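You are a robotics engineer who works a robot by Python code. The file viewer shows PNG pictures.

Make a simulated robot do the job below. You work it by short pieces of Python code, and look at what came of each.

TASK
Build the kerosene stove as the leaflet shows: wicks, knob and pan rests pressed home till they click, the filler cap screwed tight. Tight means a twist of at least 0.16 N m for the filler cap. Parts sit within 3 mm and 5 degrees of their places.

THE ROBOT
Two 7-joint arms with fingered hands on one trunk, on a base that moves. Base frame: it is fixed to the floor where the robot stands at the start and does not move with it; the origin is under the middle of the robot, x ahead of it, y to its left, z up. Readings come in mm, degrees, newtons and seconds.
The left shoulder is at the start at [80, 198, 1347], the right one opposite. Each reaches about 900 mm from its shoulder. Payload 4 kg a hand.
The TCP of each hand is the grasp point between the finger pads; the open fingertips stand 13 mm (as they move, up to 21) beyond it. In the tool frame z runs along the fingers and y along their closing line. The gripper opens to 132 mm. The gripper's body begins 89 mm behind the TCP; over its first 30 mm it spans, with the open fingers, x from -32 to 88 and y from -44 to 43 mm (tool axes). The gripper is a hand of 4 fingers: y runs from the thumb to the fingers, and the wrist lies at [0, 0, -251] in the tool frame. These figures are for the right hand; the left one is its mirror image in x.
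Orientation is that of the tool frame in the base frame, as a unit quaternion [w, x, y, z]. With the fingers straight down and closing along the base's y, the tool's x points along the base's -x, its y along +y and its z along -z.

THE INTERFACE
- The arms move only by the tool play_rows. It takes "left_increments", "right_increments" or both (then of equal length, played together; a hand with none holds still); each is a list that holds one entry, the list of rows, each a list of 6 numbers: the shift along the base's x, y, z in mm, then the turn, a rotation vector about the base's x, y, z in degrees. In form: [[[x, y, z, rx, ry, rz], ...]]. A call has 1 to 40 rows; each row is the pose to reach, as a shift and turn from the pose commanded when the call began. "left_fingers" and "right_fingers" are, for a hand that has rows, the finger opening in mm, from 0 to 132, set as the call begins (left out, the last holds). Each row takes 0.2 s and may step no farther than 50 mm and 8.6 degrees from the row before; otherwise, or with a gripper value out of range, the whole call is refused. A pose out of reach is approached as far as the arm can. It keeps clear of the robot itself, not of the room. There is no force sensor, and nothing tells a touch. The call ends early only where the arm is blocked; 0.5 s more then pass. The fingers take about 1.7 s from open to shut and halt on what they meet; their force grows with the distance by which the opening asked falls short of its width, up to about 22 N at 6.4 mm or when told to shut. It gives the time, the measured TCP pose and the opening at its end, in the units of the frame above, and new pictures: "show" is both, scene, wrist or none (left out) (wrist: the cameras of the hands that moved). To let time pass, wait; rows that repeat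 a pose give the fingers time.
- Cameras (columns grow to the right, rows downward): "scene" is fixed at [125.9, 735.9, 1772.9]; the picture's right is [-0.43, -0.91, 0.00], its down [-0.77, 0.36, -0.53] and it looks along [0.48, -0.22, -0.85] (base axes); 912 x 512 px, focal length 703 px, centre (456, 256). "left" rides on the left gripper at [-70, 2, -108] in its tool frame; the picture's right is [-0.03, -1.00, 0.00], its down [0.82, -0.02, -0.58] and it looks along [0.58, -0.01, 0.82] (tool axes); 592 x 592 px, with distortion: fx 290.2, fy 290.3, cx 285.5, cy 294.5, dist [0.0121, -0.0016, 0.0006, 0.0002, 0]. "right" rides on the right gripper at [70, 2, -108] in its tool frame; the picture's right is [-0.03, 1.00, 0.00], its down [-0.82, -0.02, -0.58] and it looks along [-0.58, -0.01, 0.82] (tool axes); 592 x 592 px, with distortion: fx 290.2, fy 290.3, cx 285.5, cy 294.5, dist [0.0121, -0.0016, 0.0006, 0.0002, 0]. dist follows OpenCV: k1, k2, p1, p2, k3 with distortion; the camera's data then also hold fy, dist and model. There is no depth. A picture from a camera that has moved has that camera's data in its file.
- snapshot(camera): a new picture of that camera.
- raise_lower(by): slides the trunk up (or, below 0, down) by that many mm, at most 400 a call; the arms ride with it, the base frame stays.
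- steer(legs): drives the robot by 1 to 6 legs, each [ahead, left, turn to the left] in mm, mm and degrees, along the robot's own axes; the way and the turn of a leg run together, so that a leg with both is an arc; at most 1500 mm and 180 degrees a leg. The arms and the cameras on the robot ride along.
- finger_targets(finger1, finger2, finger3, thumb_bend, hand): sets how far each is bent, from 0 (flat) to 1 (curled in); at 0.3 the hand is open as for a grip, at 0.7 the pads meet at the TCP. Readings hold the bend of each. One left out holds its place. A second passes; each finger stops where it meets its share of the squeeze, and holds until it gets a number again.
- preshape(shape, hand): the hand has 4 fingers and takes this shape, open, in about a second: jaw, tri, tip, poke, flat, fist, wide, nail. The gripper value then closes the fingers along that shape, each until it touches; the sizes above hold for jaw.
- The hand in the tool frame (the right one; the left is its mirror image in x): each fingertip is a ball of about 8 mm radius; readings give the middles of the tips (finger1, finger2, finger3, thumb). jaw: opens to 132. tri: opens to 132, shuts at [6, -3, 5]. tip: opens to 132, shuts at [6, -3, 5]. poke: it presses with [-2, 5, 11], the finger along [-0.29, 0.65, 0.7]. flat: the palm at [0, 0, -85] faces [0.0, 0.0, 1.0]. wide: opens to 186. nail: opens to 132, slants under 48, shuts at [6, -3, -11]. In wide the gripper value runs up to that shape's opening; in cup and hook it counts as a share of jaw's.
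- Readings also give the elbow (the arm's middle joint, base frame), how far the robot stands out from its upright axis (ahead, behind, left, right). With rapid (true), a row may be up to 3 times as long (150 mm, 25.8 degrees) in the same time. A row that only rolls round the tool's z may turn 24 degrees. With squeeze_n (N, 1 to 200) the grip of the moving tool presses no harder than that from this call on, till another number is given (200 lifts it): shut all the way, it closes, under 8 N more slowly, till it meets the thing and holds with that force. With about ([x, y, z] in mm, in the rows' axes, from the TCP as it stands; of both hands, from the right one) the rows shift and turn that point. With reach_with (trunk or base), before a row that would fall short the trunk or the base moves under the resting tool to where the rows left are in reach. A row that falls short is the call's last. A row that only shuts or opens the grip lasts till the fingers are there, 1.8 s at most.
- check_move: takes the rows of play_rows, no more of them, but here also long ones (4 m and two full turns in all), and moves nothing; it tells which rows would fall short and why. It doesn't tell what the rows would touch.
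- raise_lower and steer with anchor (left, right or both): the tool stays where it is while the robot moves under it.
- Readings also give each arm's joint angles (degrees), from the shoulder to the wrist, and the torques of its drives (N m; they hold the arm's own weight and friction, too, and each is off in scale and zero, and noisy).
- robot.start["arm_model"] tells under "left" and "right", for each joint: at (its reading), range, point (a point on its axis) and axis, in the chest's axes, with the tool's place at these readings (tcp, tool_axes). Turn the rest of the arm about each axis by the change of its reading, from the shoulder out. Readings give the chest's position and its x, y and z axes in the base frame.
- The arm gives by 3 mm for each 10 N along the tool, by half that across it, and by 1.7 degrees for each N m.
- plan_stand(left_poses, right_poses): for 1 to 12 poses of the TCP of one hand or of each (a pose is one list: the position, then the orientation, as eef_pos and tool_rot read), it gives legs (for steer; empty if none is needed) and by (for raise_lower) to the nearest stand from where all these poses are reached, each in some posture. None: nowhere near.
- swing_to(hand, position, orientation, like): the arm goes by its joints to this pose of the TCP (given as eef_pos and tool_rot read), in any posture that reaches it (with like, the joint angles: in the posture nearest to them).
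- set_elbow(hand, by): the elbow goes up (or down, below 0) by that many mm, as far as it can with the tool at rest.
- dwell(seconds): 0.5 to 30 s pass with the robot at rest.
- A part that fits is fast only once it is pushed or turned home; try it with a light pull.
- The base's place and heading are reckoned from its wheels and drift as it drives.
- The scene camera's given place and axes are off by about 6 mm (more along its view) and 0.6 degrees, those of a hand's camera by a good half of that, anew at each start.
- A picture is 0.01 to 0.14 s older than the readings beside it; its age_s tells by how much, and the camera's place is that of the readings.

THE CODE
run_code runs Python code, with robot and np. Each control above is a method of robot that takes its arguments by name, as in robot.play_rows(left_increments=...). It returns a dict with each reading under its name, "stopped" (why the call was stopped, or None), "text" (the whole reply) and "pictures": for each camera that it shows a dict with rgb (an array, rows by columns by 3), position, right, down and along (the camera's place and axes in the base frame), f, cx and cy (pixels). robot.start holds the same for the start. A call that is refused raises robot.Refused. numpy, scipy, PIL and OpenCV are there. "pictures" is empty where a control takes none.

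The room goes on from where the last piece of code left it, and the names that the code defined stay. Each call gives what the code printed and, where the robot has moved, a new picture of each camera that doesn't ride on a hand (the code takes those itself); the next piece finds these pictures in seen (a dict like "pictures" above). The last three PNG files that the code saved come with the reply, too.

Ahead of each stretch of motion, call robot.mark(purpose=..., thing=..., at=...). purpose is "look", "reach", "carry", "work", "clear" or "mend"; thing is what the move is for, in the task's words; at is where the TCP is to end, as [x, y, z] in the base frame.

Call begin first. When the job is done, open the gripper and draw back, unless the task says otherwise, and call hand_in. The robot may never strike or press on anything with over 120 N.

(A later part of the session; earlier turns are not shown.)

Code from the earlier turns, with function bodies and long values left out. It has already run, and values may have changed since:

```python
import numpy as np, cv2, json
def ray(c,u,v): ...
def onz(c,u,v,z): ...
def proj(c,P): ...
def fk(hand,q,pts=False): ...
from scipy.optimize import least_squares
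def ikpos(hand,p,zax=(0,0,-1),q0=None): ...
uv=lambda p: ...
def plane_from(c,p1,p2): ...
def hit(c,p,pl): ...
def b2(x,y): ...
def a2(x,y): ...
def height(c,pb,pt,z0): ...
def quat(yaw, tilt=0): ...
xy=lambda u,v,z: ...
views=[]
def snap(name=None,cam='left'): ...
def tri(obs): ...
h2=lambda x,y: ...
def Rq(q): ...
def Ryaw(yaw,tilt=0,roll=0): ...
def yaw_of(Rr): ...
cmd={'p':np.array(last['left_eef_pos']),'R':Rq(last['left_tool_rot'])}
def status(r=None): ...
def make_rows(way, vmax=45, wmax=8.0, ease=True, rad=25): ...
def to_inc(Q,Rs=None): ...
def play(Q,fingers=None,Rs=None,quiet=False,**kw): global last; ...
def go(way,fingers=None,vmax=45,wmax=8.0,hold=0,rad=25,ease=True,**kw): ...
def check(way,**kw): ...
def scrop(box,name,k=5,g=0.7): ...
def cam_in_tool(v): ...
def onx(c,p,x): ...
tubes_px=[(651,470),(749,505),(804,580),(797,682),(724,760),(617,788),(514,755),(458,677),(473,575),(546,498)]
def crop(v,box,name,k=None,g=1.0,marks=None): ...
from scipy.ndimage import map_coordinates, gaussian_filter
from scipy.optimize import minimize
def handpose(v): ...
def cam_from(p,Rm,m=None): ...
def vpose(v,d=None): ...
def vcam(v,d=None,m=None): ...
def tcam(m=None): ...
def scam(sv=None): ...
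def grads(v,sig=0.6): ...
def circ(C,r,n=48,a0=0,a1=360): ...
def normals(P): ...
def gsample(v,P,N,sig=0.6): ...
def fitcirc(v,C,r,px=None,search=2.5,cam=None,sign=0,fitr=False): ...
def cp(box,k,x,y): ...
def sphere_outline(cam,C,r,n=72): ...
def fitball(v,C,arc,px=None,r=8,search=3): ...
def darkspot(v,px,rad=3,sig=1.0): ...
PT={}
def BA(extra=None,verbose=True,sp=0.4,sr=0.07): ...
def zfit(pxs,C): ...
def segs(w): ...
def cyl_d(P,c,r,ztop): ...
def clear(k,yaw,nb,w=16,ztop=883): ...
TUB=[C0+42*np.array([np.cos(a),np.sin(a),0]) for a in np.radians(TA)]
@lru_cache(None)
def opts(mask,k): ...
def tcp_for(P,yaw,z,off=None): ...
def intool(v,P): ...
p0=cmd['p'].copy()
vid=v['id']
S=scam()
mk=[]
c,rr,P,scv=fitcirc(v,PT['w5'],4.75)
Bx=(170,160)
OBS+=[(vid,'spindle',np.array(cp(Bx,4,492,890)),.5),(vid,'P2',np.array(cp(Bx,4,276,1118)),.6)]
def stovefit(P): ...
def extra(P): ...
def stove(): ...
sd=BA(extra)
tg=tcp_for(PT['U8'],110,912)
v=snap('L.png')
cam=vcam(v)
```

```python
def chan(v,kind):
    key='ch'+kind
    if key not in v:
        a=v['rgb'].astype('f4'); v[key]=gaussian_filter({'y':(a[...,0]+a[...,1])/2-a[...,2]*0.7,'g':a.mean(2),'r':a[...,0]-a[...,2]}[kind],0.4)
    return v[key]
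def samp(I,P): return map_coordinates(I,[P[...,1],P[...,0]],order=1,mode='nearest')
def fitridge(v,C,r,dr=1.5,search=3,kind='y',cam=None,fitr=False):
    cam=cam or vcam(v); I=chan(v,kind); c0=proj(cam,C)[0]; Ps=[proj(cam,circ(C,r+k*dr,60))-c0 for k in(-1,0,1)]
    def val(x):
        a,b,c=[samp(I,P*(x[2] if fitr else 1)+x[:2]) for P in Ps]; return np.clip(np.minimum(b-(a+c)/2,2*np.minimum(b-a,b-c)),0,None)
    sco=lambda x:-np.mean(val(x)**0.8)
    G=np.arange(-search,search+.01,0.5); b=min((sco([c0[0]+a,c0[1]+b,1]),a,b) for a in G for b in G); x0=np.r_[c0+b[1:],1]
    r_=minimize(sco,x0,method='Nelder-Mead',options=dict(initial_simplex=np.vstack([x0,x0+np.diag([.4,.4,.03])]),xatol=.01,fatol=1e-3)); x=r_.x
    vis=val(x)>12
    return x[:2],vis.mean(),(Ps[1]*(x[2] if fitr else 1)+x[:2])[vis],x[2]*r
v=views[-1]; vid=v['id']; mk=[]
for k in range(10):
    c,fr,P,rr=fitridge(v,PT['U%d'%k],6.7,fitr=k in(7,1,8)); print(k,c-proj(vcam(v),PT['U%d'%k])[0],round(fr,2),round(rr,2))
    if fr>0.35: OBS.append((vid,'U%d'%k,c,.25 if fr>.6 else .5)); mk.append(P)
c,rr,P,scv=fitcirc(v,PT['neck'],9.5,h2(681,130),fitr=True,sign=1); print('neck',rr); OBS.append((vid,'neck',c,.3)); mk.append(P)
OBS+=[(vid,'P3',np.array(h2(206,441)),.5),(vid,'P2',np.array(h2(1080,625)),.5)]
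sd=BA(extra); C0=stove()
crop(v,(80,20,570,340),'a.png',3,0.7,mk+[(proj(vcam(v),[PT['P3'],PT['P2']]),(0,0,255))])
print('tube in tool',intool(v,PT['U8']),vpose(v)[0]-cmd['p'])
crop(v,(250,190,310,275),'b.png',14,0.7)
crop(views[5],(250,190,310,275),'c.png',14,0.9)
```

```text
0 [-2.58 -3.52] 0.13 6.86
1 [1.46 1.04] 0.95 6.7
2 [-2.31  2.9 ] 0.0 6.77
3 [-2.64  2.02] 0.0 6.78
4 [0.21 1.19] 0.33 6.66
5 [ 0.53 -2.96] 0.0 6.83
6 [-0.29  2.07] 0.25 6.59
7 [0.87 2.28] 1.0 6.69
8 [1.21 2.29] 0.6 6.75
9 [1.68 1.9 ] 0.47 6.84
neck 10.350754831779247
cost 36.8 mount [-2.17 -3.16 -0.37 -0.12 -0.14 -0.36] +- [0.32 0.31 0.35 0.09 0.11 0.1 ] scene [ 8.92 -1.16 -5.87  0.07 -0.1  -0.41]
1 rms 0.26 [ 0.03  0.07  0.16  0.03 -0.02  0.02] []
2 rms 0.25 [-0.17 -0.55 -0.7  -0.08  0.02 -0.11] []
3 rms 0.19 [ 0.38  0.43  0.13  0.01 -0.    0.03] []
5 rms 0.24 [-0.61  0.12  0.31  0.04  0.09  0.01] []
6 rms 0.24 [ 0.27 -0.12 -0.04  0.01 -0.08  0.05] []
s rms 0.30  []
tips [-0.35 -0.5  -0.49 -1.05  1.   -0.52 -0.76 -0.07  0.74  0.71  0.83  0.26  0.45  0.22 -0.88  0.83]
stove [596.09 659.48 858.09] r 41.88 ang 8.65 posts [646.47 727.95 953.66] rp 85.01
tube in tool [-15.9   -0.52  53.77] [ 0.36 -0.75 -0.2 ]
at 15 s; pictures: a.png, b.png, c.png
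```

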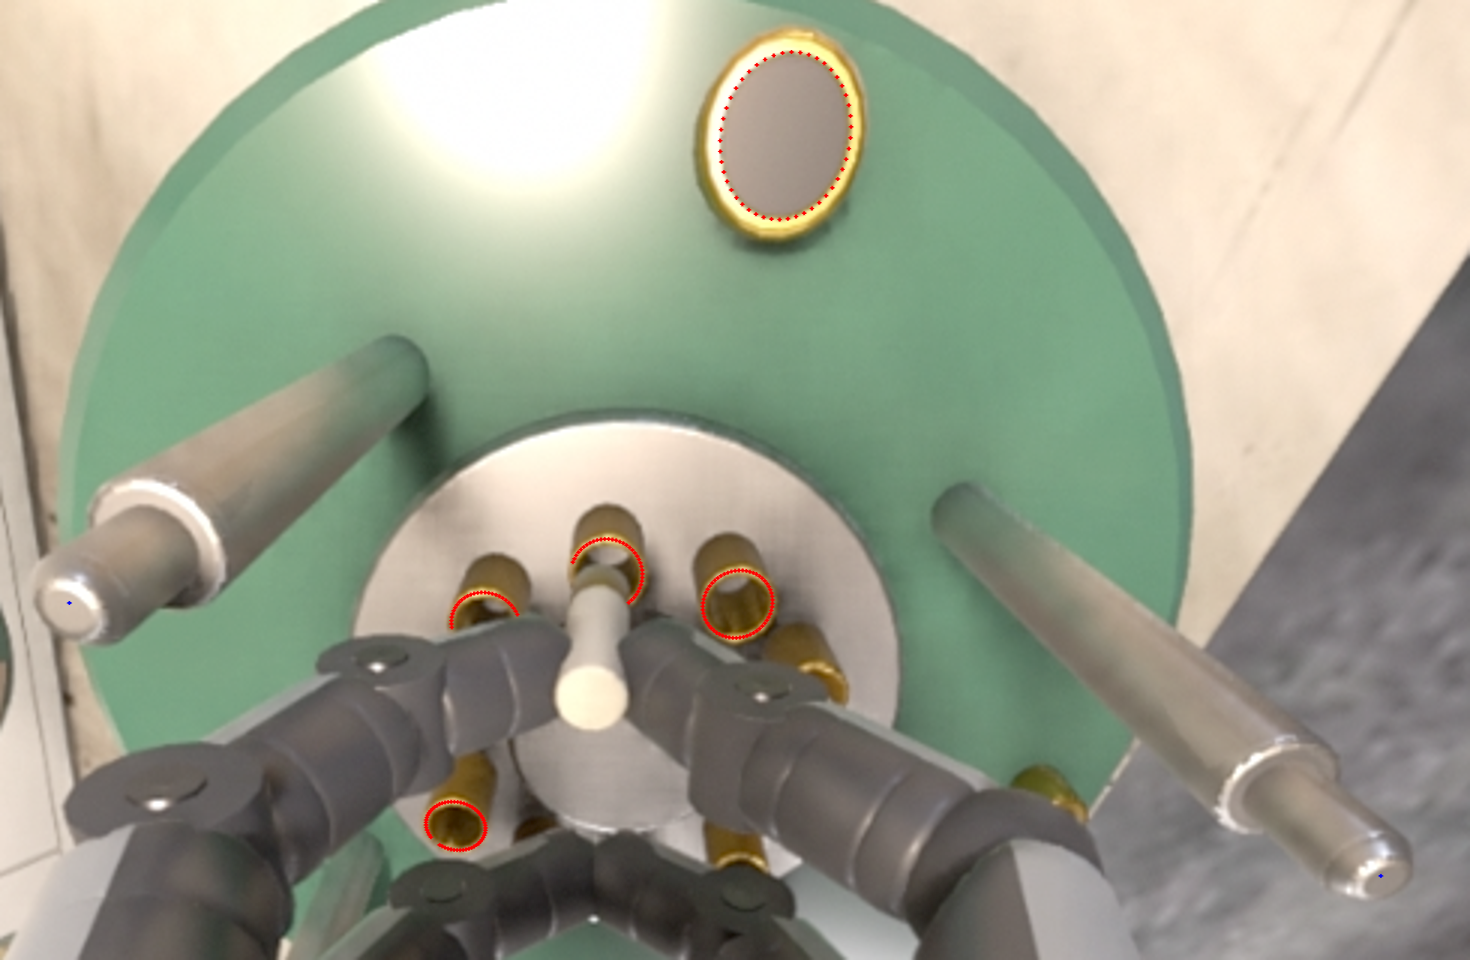

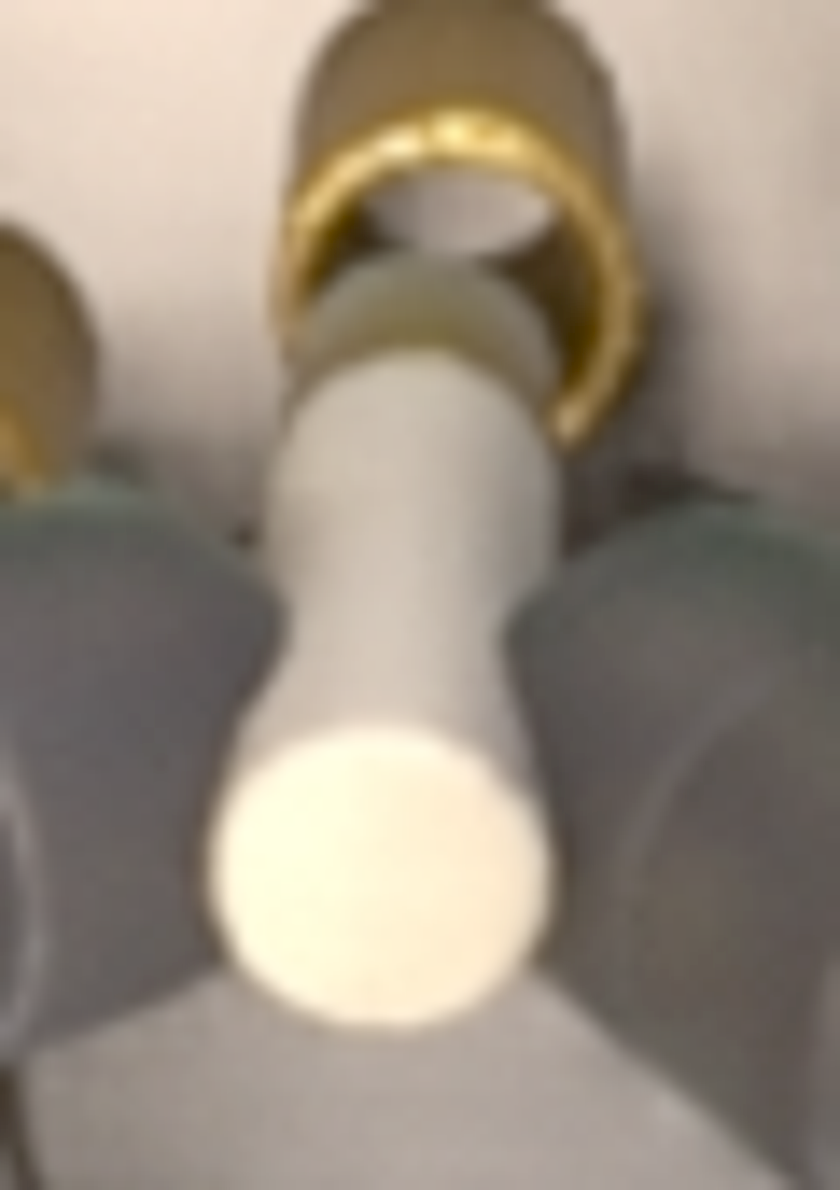

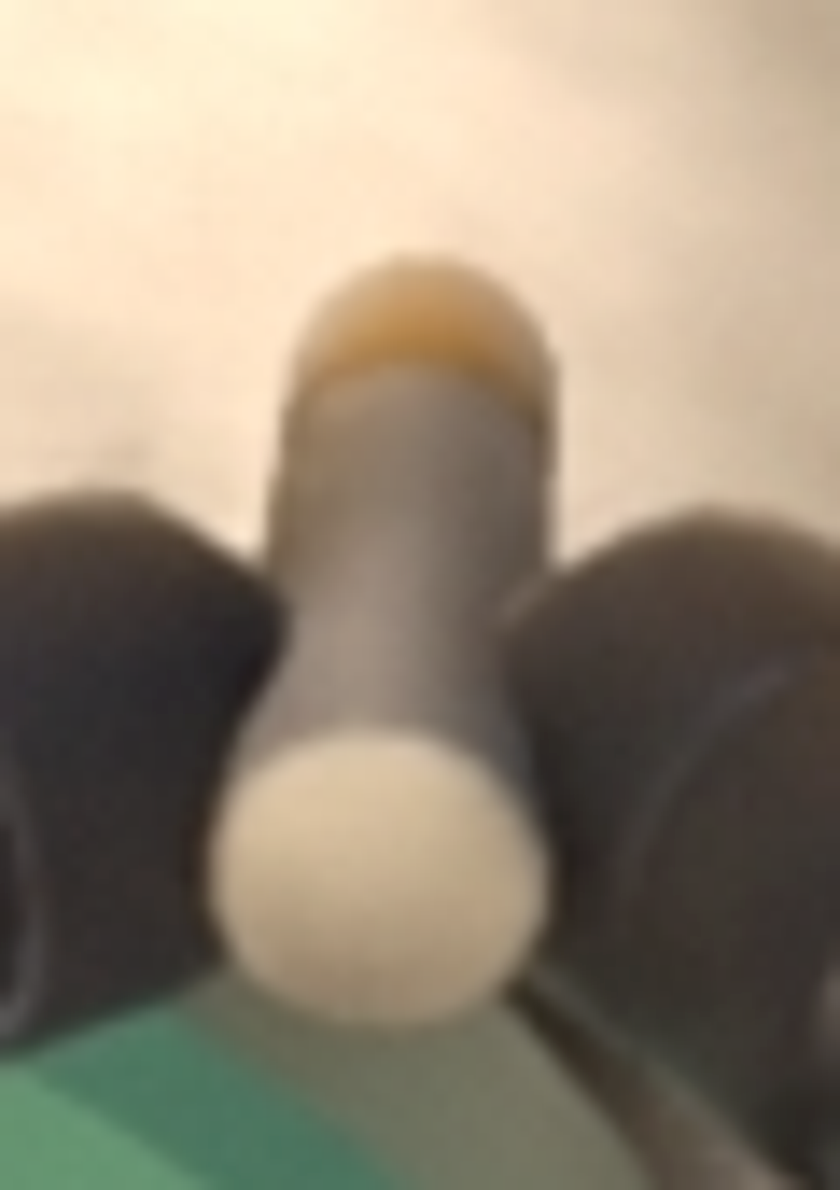

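```python
def fitarc(v,C,r,a0,a1,search=(4,4),cam=None,n=30):
    # horizontal arc in the tool frame; returns the best centre at that height
    cam=cam or tcam(); full=proj(cam,circ(C,r,72)); c0=proj(cam,C)[0]; N=normals(full); ang=np.arange(72)*5; sel=((ang-a0)%360)<=((a1-a0)%360)
    P=full[sel]-c0; N=N[sel]
    sco=lambda x:-np.mean(np.linalg.norm(gsample(v,P+x,N),axis=-1)**0.7)
    b=min((sco(c0+[a,b]),a,b) for a in np.arange(-search[0],search[0]+.01,.5) for b in np.arange(-search[1],search[1]+.01,.5)); x0=c0+b[1:]
    r_=minimize(sco,x0,method='Nelder-Mead',options=dict(initial_simplex=x0+np.array([[0,0],[.4,0],[0,.4]]),xatol=.01,fatol=1e-3))
    return onz(cam,*r_.x,C[2]),P+r_.x,-r_.fun
WL=45.
for vv,nm in((views[5],'c.png'),(views[6],'b.png')):
    top,P1,s1=fitarc(vv,[-18,0.5,-2.3],4.75,0,359); bot,P2,s2=fitarc(vv,[-18,0,-2.3+WL],5.0,85,275,(3,2.5)); fer,P3,s3=fitarc(vv,[-18,0,-2.3+WL-20],4.75,100,260,(3,3))
    print(top,bot,fer,s1,s2,s3); crop(vv,(250,190,310,275),nm,14,0.8,[P1,P2,(P3,(0,0,255))])
```

```text
[-18.29   1.01  -2.3 ] [-16.24   0.51  42.7 ] [-21.43   0.4   22.7 ] 14.571461397503084 14.725422856983664 11.767451855939774
[-18.36   0.99  -2.3 ] [-16.71   0.56  42.7 ] [-20.21   0.48  22.7 ] 18.997600866196745 11.202886741806404 15.361467569845356
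at 15 s; pictures: c.png, b.png
```

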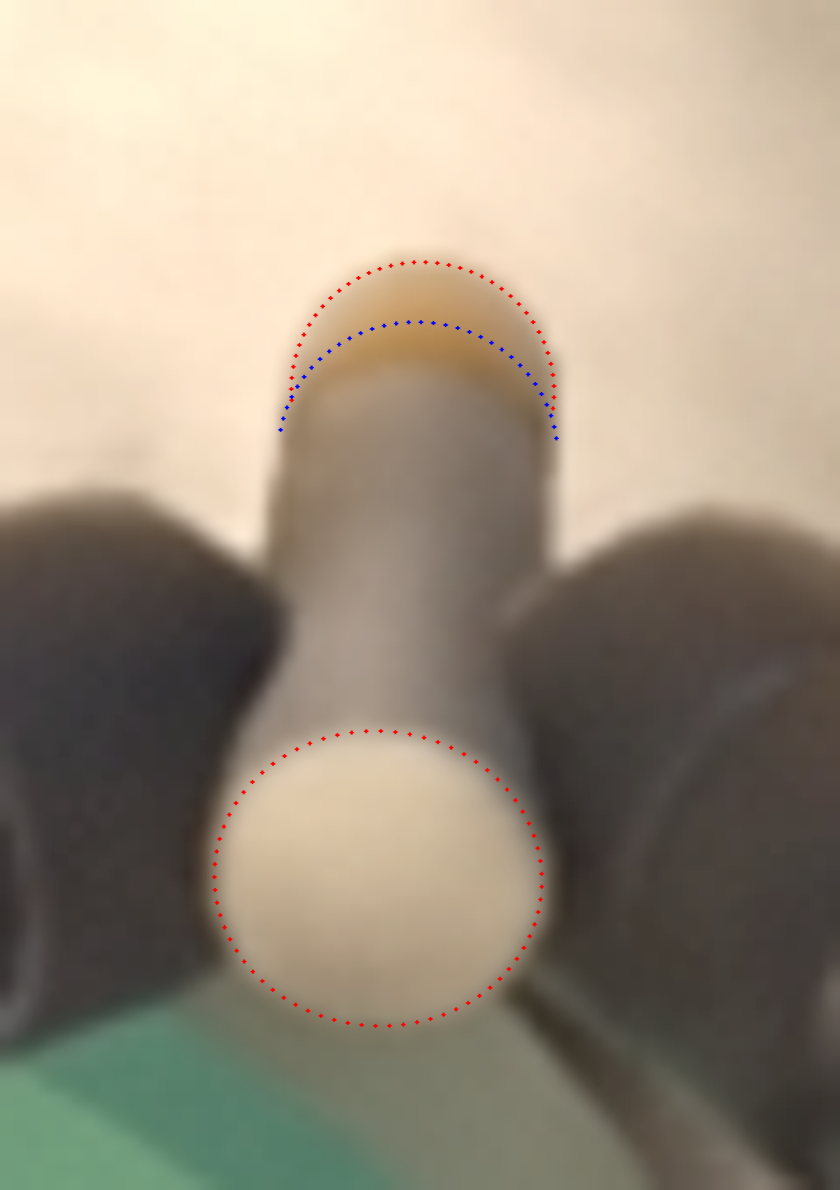

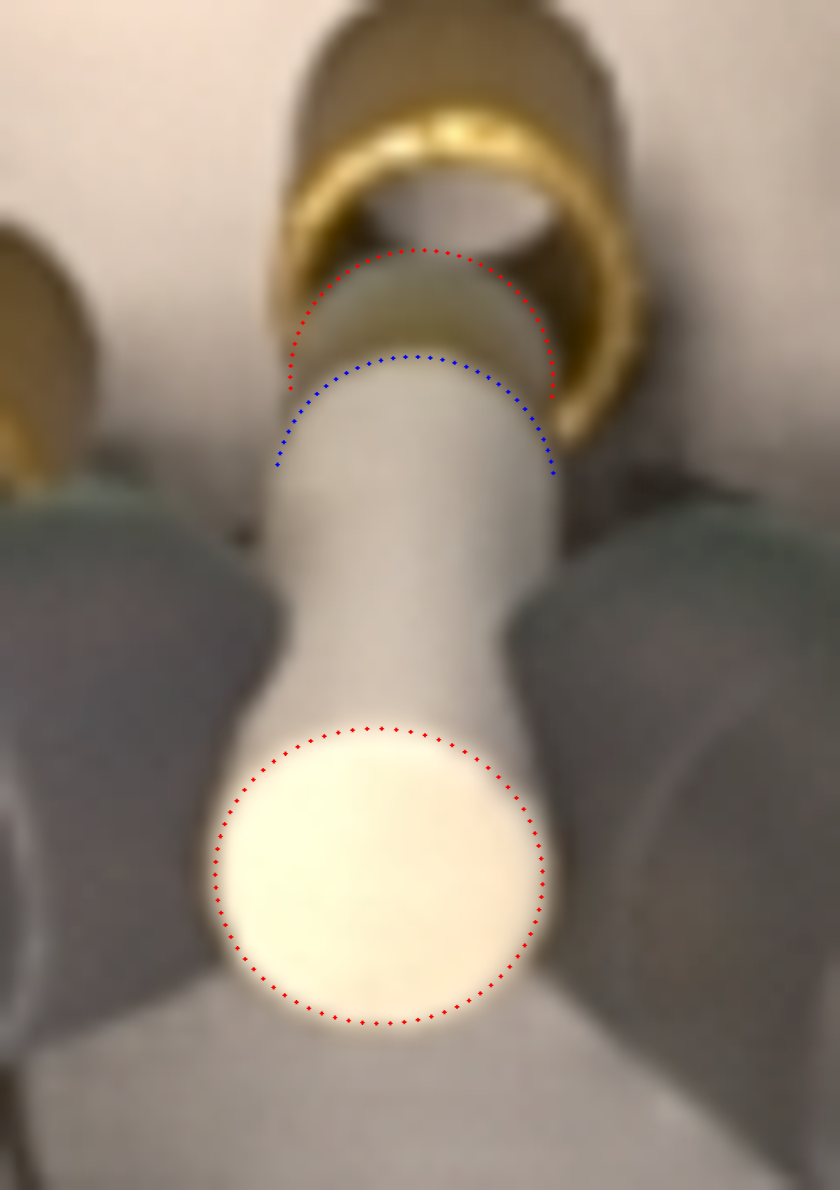

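```python
for i in (3,4,6):
    a=views[i]['rgb'].astype(float); u0={3:283,4:279,6:280}[i]
    col=a[204:222,u0-2:u0+3].mean(1); print(i,'B/R',np.round(col[:,2]/col[:,0],2)); print('   G',col[:,1].round(0))
print('rows',np.arange(204,222))
t3=intool(views[3],PT['w0']); print(t3)
for dz in (26,28,30,32,35,40,45):
    print(dz,proj(tcam(),t3+[-4.75,0,dz])[0],proj(tcam(),np.array([-18.33,0.6,-2.3])+[-4.75,0,dz])[0],proj(tcam(),np.array([-18.33,0.6,-2.3])+[-5,0,dz])[0])
# holder: rim and foot heights from the well-lit ones
v=views[3]; mk=[]
for k in ('w6','w5','w1'):
    out=[]
    for z in np.arange(780,804,1.):
        for r_ in (8.5,9,9.5):
            P=proj(vcam(v),circ(np.r_[PT[k][:2],z],r_)); out.append((np.mean(np.linalg.norm(gsample(v,P,normals(P)),axis=-1)**.7),z,r_))
    print(k,[(round(a,1),b,c) for a,b,c in sorted(out)[::-1][:8]])
crop(views[3],(90,60,200,150),'a.png',11,0.7); crop(views[5],(335,15,410,85),'b.png',14,0.9)
```

```text
3 B/R [0.36 0.35 0.35 0.34 0.36 0.36 0.3  0.24 0.4  0.51 0.61 0.68 0.72 0.73 0.74 0.73 0.73 0.72]
   G [44. 45. 46. 46. 48. 47. 40. 35. 48. 55. 58. 65. 73. 82. 89. 92. 96. 99.]
4 B/R [0.34 0.34 0.35 0.33 0.31 0.32 0.34 0.31 0.2  0.29 0.33 0.4  0.52 0.63 0.71 0.73 0.75 0.74]
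   G [38. 40. 41. 39. 37. 38. 39. 36. 29. 40. 46. 49. 51. 56. 66. 75. 81. 85.]
6 B/R [0.76 0.78 0.78 0.77 0.74 0.7  0.65 0.59 0.52 0.45 0.47 0.66 0.77 0.8  0.81 0.82 0.82 0.81]
   G [101. 103. 103.  96.  91.  87.  85.  83.  79.  74.  79. 121. 154. 165. 165. 165. 163. 162.]
rows [204 205 206 207 208 209 210 211 212 213 214 215 216 217 218 219 220 221]
[-18.16  -1.2    1.35]
26 [282.96 215.68] [279.05 217.97] [279.06 217.45]
28 [283.   214.23] [279.14 216.45] [279.15 215.94]
30 [283.03 212.8 ] [279.22 214.97] [279.23 214.46]
32 [283.07 211.41] [279.3  213.53] [279.31 213.02]
35 [283.12 209.38] [279.42 211.41] [279.43 210.92]
40 [283.21 206.14] [279.61 208.05] [279.62 207.57]
45 [283.29 203.08] [279.79 204.87] [279.8 204.4]
w6 [(np.float64(7.6), np.float64(801.0), 9), (np.float64(7.4), np.float64(800.0), 9), (np.float64(6.5), np.float64(802.0), 9), (np.float64(6.4), np.float64(799.0), 9), (np.float64(6.4), np.float64(799.0), 8.5), (np.float64(6.3), np.float64(798.0), 9.5), (np.float64(6.3), np.float64(800.0), 8.5), (np.float64(6.2), np.float64(797.0), 9.5)]
w5 [(np.float64(9.2), np.float64(800.0), 9), (np.float64(8.7), np.float64(787.0), 9), (np.float64(8.5), np.float64(786.0), 9), (np.float64(8.3), np.float64(801.0), 9), (np.float64(8.1), np.float64(788.0), 9.5), (np.float64(7.9), np.float64(788.0), 9), (np.float64(7.8), np.float64(789.0), 9.5), (np.float64(7.7), np.float64(785.0), 9)]
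w1 [(np.float64(7.5), np.float64(801.0), 9), (np.float64(7.5), np.float64(802.0), 9), (np.float64(7.4), np.float64(800.0), 9), (np.float64(7.3), np.float64(803.0), 9), (np.float64(7.1), np.float64(799.0), 9), (np.float64(6.9), np.float64(798.0), 9), (np.float64(6.8), np.float64(797.0), 9.5), (np.float64(6.8), np.float64(796.0), 9.5)]
at 15 s; pictures: a.png, b.png
```

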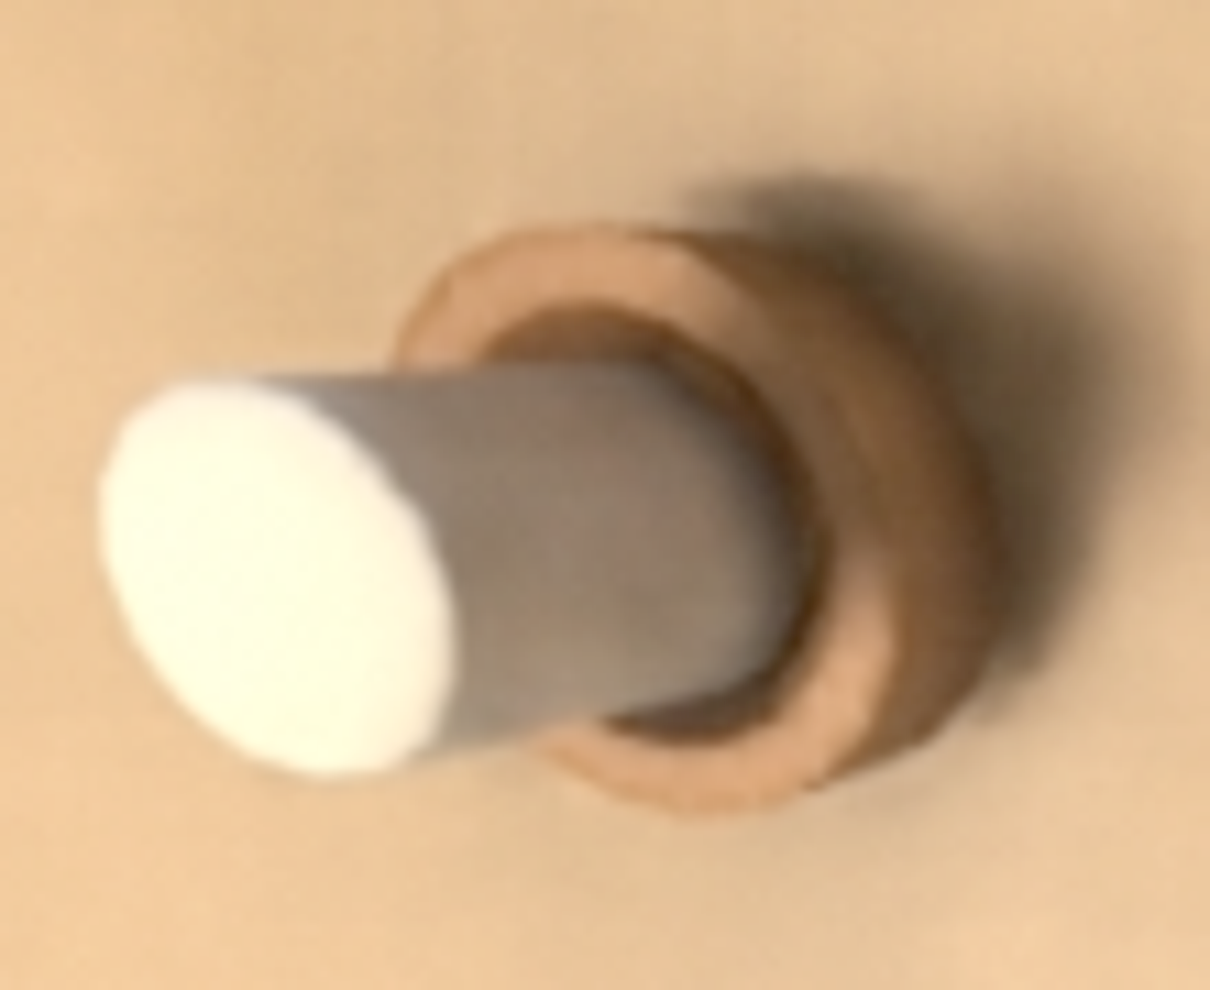

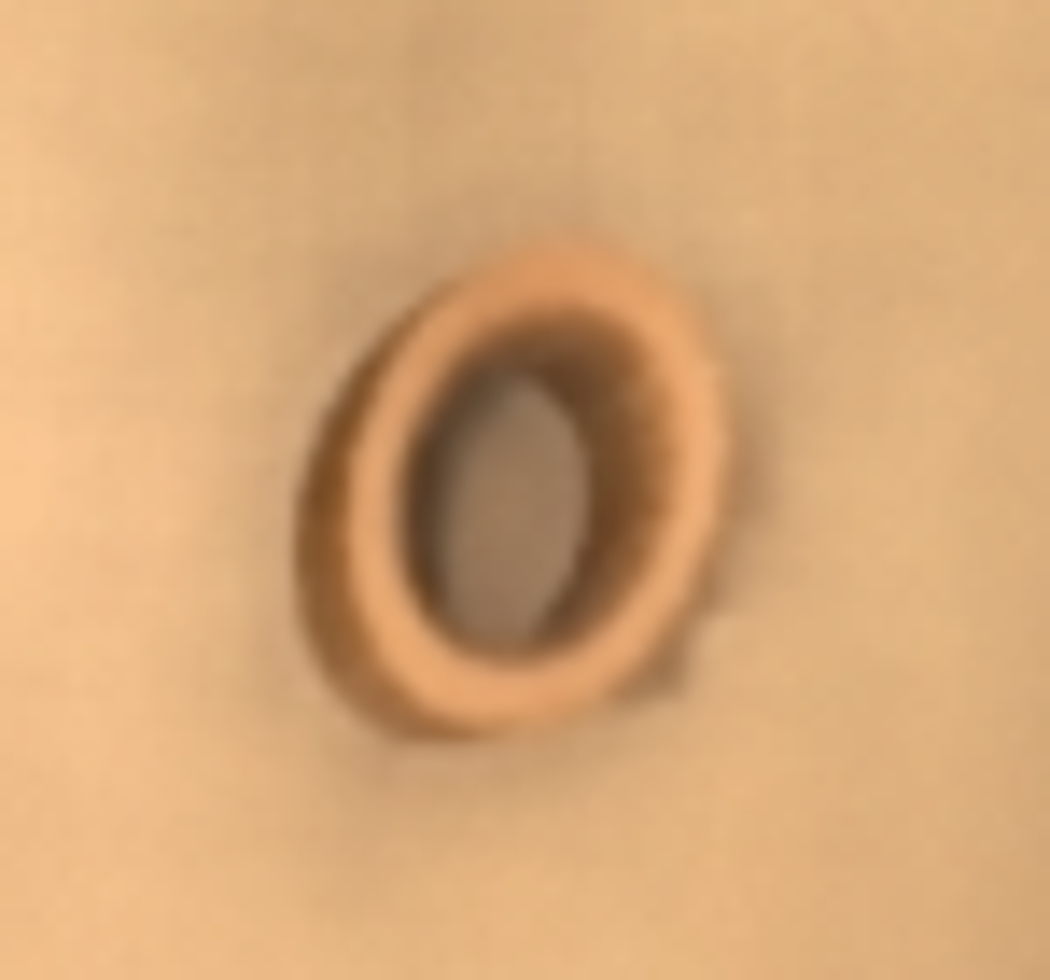

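```python
WL=41.0
def fitwick(v,ztop,show=None):
    top,P1,s1=fitarc(v,[-18,0.3,ztop],4.75,0,359); bot,P2,s2=fitarc(v,[-18,0.2,ztop+WL],5.0,85,275,(3.5,3)); fer,P3,s3=fitarc(v,[-18,0.2,ztop+30],4.8,100,260,(3,2.5))
    print('wick top',top,'fer',fer,'bot',bot,'sc %.0f %.0f %.0f'%(s1,s3,s2)); return top,fer,bot,[P1,P2,(P3,(0,0,255))]
def add_stove_obs(v,done=(),search=3):
    vid=v['id']; mk=[]; global OBS
    OBS=[o for o in OBS if o[0]!=vid]
    for k in range(10):
        if k in done: continue
        c,fr,P,rr=fitridge(v,PT['U%d'%k],6.7,search=search)
        if fr>0.35: OBS.append((vid,'U%d'%k,c,.25 if fr>.6 else .5)); mk.append(P)
    px=proj(vcam(v),PT['neck'])[0]
    if 30<px[0]<560 and 30<px[1]<215:
        c,rr,P,scv=fitcirc(v,PT['neck'],10.35,sign=1,search=4)
        if scv>12: OBS.append((vid,'neck',c,.3)); mk.append(P)
    return mk
def locate(v,sp=0.45,sr=0.08):
    ob=[o for o in OBS if o[0]==v['id']]; X=np.array([PT[o[1]] for o in ob]); px=np.array([o[2] for o in ob]); sg=np.array([o[3] for o in ob])[:,None]
    f=lambda d:np.r_[((proj(vcam(v,d),X)-px)/sg).ravel(),d[:3]/sp,d[3:]/sr]
    v['d']=least_squares(f,np.zeros(6),loss='soft_l1',f_scale=2).x
    print('locate',v['d'],[(o[1],e.round(1).tolist()) for o,e in zip(ob,proj(vcam(v),X)-px)],'pose-cmd',vpose(v)[0]-cmd['p'])
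d=Ryaw(110).apply([2.0,-1.07,11.0]); go([(cmd['p']+d*[1,1,.5],110),(cmd['p']+d,110)],vmax=6,hold=1)
v=snap(); mk=add_stove_obs(v); locate(v); top,fer,bot,m2=fitwick(v,-2.3)
print('tube in tool',intool(v,PT['U8'])); crop(v,(230,170,350,280),'a.png',10,0.8,mk+m2)
```

```text
t 16.2 stop None tcp [606.1, 640.0, 901.8] err [-1.82  0.36  0.8 ] yaw 110.0 zax [-0.2  -0.28] w 2.5 bend [0.69, 0.72, 0.72, 0.69]
   tips [[-17.0, 9.4, 4.8], [17.6, 5.4, 3.8], [17.8, -5.1, 3.9], [-18.0, -8.6, 4.7]] j [83.4, 1.9, 51.8, 51.0, 131.5, 132.5, 98.7] tq [0.83, 16.26, 16.55, 6.92, -0.09, 0.06, 0.15] chest z 1348.5
locate [ 0.63  0.17 -0.33  0.01 -0.01 -0.  ] [('U1', [-0.1, -0.1]), ('U3', [0.0, -0.0]), ('U7', [0.1, -0.0]), ('U8', [0.2, 0.1]), ('U9', [-0.1, -0.0]), ('neck', [-0.2, 0.1])] pose-cmd [-0.39 -0.57  0.38]
wick top [-18.35   0.99  -2.3 ] fer [-18.31   0.63  27.7 ] bot [-17.98   0.62  38.7 ] sc 19 17 11
tube in tool [-18.33   1.2   43.36]
at 16 s; pictures: scene, a.png
```

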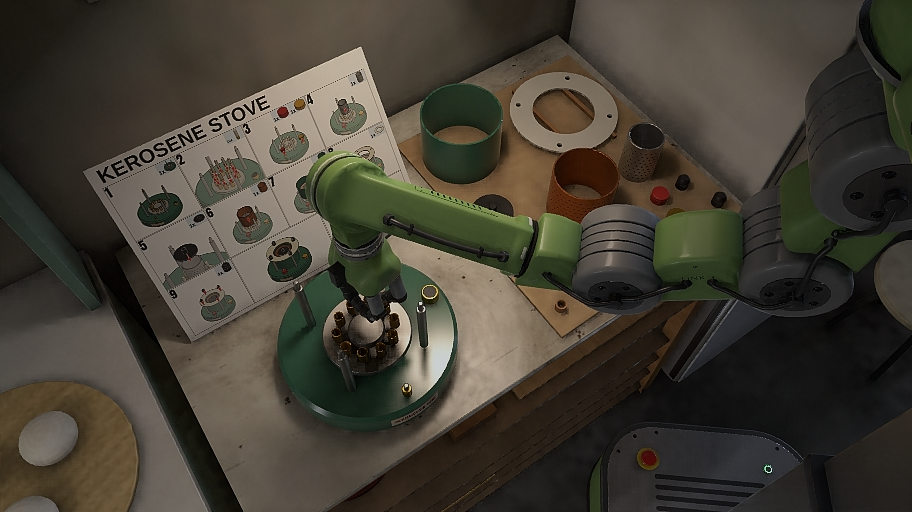

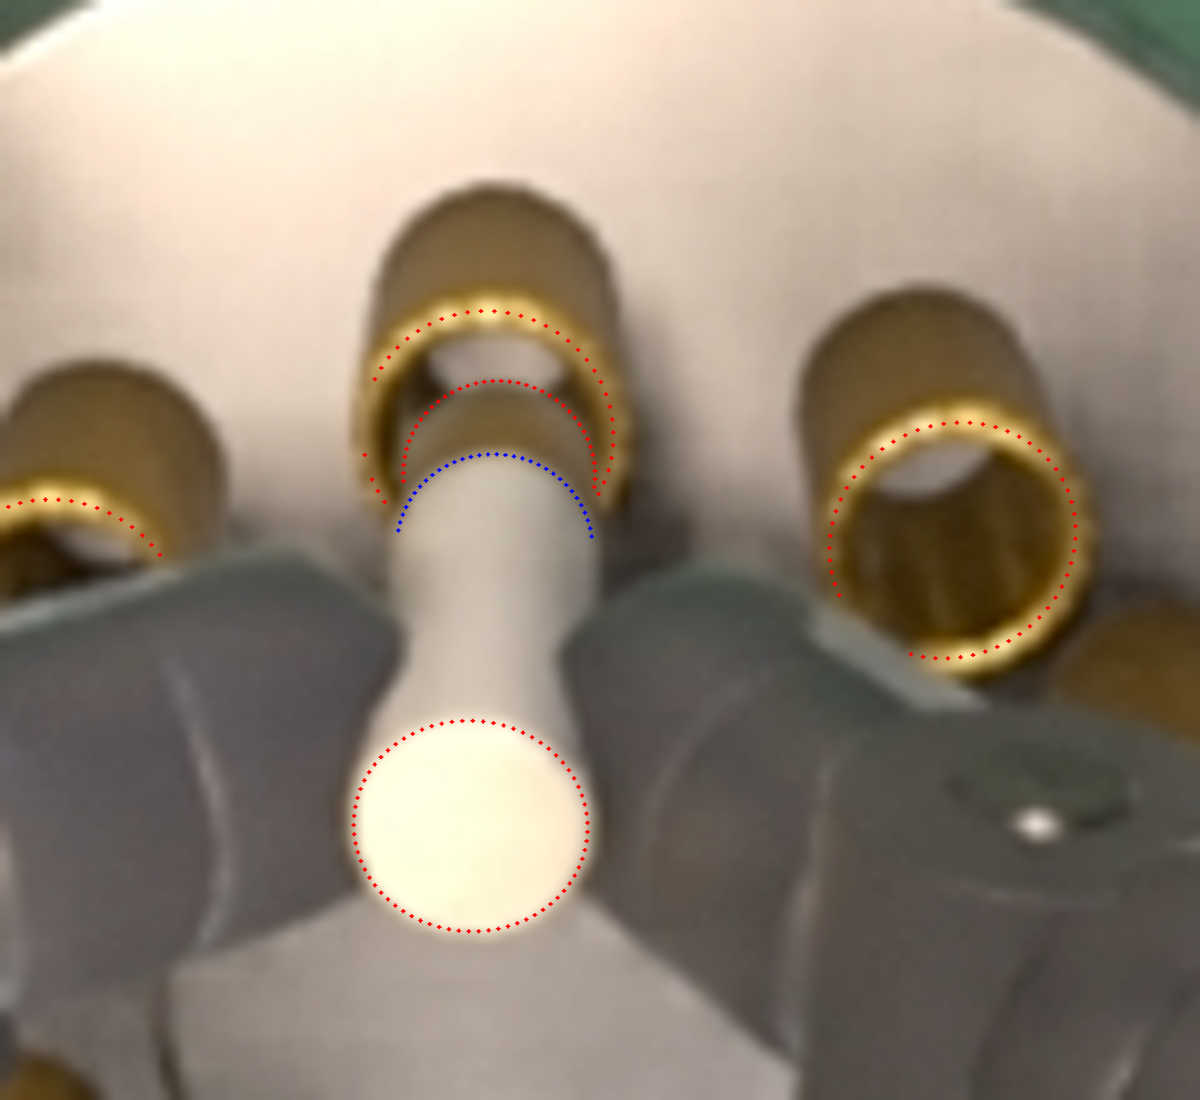

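```python
robot.mark(purpose='work',thing='press the first wick home',at=[float(cmd['p'][0]),float(cmd['p'][1]),872.])
d=Ryaw(110).apply([-0.3,0.5,0]); p=cmd['p']+d
go([(p+[0,0,-2],110),(p+[0,0,-23],110)],vmax=5,hold=1,rad=1)
v=snap(); mk=add_stove_obs(v,done=(8,)); locate(v); top,P1,s1=fitarc(v,[-18,0.3,-2.3],4.75,0,359); print(top)
print('tube in tool',intool(v,PT['U8'])); crop(v,(230,170,350,280),'a.png',10,0.8,mk+[P1])
```

```text
t 18.2 stop None tcp [609.2, 639.6, 879.3] err [0.7  0.07 1.3 ] yaw 110.0 zax [-0.2  -0.28] w 2.5 bend [0.69, 0.72, 0.72, 0.69]
   tips [[-17.0, 9.4, 4.8], [17.6, 5.4, 3.8], [17.8, -5.1, 3.9], [-18.0, -8.6, 4.7]] j [83.2, 2.9, 47.7, 51.6, 134.4, 128.0, 101.7] tq [0.77, 16.48, 16.3, 7.02, -0.09, 0.09, 0.11] chest z 1348.5
locate [-0.56 -0.6  -0.19 -0.   -0.01  0.02] [('U0', [-0.1, 0.1]), ('U2', [-0.2, -0.0]), ('U3', [0.1, 0.0]), ('U5', [0.6, -1.3]), ('U7', [0.5, 0.3]), ('neck', [-0.0, 0.0])] pose-cmd [-0.01 -0.79  0.8 ]
[-18.41   0.99  -2.3 ]
tube in tool [-17.8    0.38  20.77]
at 18 s; pictures: scene, a.png
```

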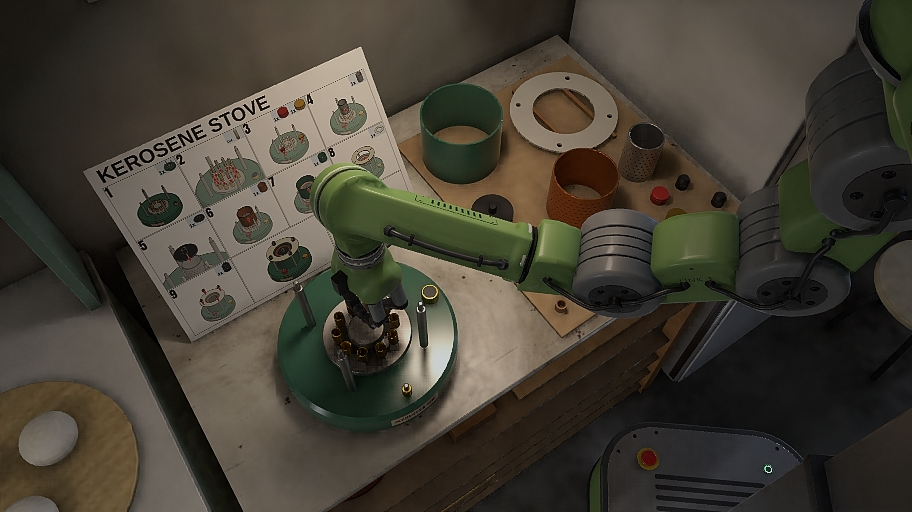

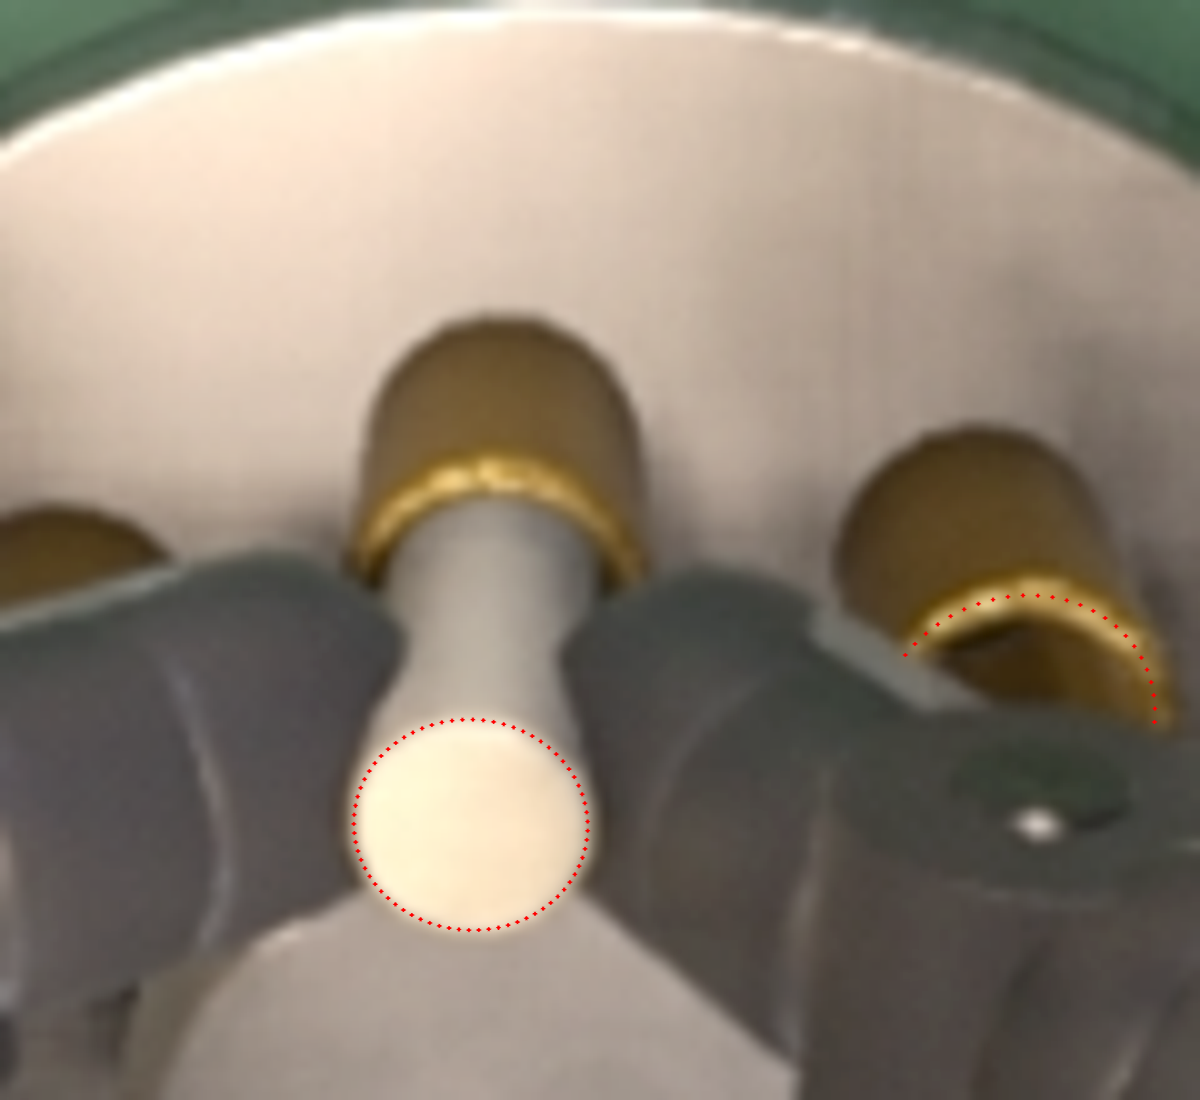

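```python
t=intool(v,PT['U8'])
for h in (20,22,24,26): print(h,proj(tcam(),t+[-7.7,0,h])[0])
def press_obs(k,done,ztop,name='a.png'):
    v=snap(); mk=add_stove_obs(v,done=done,search=2.5); locate(v); top,P1,s1=fitarc(v,[-18,0.3,ztop],4.75,0,359,(4,6))
    t=intool(v,PT['U%d'%k]); print('top',top,'tube in tool',t,'cmd z %.1f'%cmd['p'][2])
    if name: crop(v,(230,170,350,280),name,10,0.8,mk+[P1])
    return v,top,t
for dz,nm in ((4,'a.png'),(4,'b.png')):
    go([(cmd['p']+[0,0,-dz],110)],vmax=2,hold=1,ease=False)
    press_obs(8,(8,),-2.3,nm)
```

```text
20 [280.25 201.39]
22 [280.31 200.18]
24 [280.38 199.  ]
26 [280.44 197.84]
t 18.9 stop None tcp [608.3, 639.6, 875.9] err [-0.2   0.07  1.9 ] yaw 110.0 zax [-0.04 -0.25] w 2.6 bend [0.69, 0.72, 0.72, 0.69]
   tips [[-17.0, 9.4, 4.8], [17.6, 5.4, 3.8], [17.8, -5.1, 3.9], [-18.0, -8.6, 4.7]] j [83.3, 3.2, 47.1, 51.5, 134.8, 127.4, 102.0] tq [0.84, 14.97, 14.91, 6.32, -0.01, 0.0, 0.18] chest z 1348.6
locate [ 0.12 -0.05  0.07  0.02 -0.01  0.01] [('U0', [-0.3, -0.0]), ('U2', [-0.2, -0.1]), ('U3', [0.1, 0.2]), ('U5', [0.6, -1.1]), ('U7', [0.3, 0.1]), ('neck', [-0.0, 0.1])] pose-cmd [ 0.07 -0.37  2.35]
top [-18.2    0.97  -2.3 ] tube in tool [-18.18   0.11  18.32] cmd z 874.0
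t 19.6 stop None tcp [607.5, 638.6, 875.4] err [-1.   -0.93  5.4 ] yaw 109.8 zax [ 0.19 -0.13] w 2.6 bend [0.69, 0.72, 0.72, 0.69]
   tips [[-17.0, 9.4, 4.8], [17.6, 5.4, 3.8], [17.8, -5.1, 3.9], [-18.0, -8.6, 4.7]] j [83.4, 3.4, 46.6, 51.5, 135.3, 126.9, 102.3] tq [0.9, 13.07, 13.0, 4.92, -0.03, 0.08, 0.14] chest z 1348.4
locate [ 0.67 -0.2  -0.29  0.01 -0.03  0.03] [('U0', [-0.2, 0.2]), ('U2', [-0.3, -0.0]), ('U3', [-0.1, 0.0]), ('U5', [0.4, -0.4]), ('U7', [0.2, 0.4]), ('neck', [-0.1, 0.1])] pose-cmd [-0.41 -0.49  4.84]
top [-18.11   0.81  -2.3 ] tube in tool [-18.23   0.54  16.81] cmd z 870.0
at 20 s; pictures: scene, a.png, b.png
```

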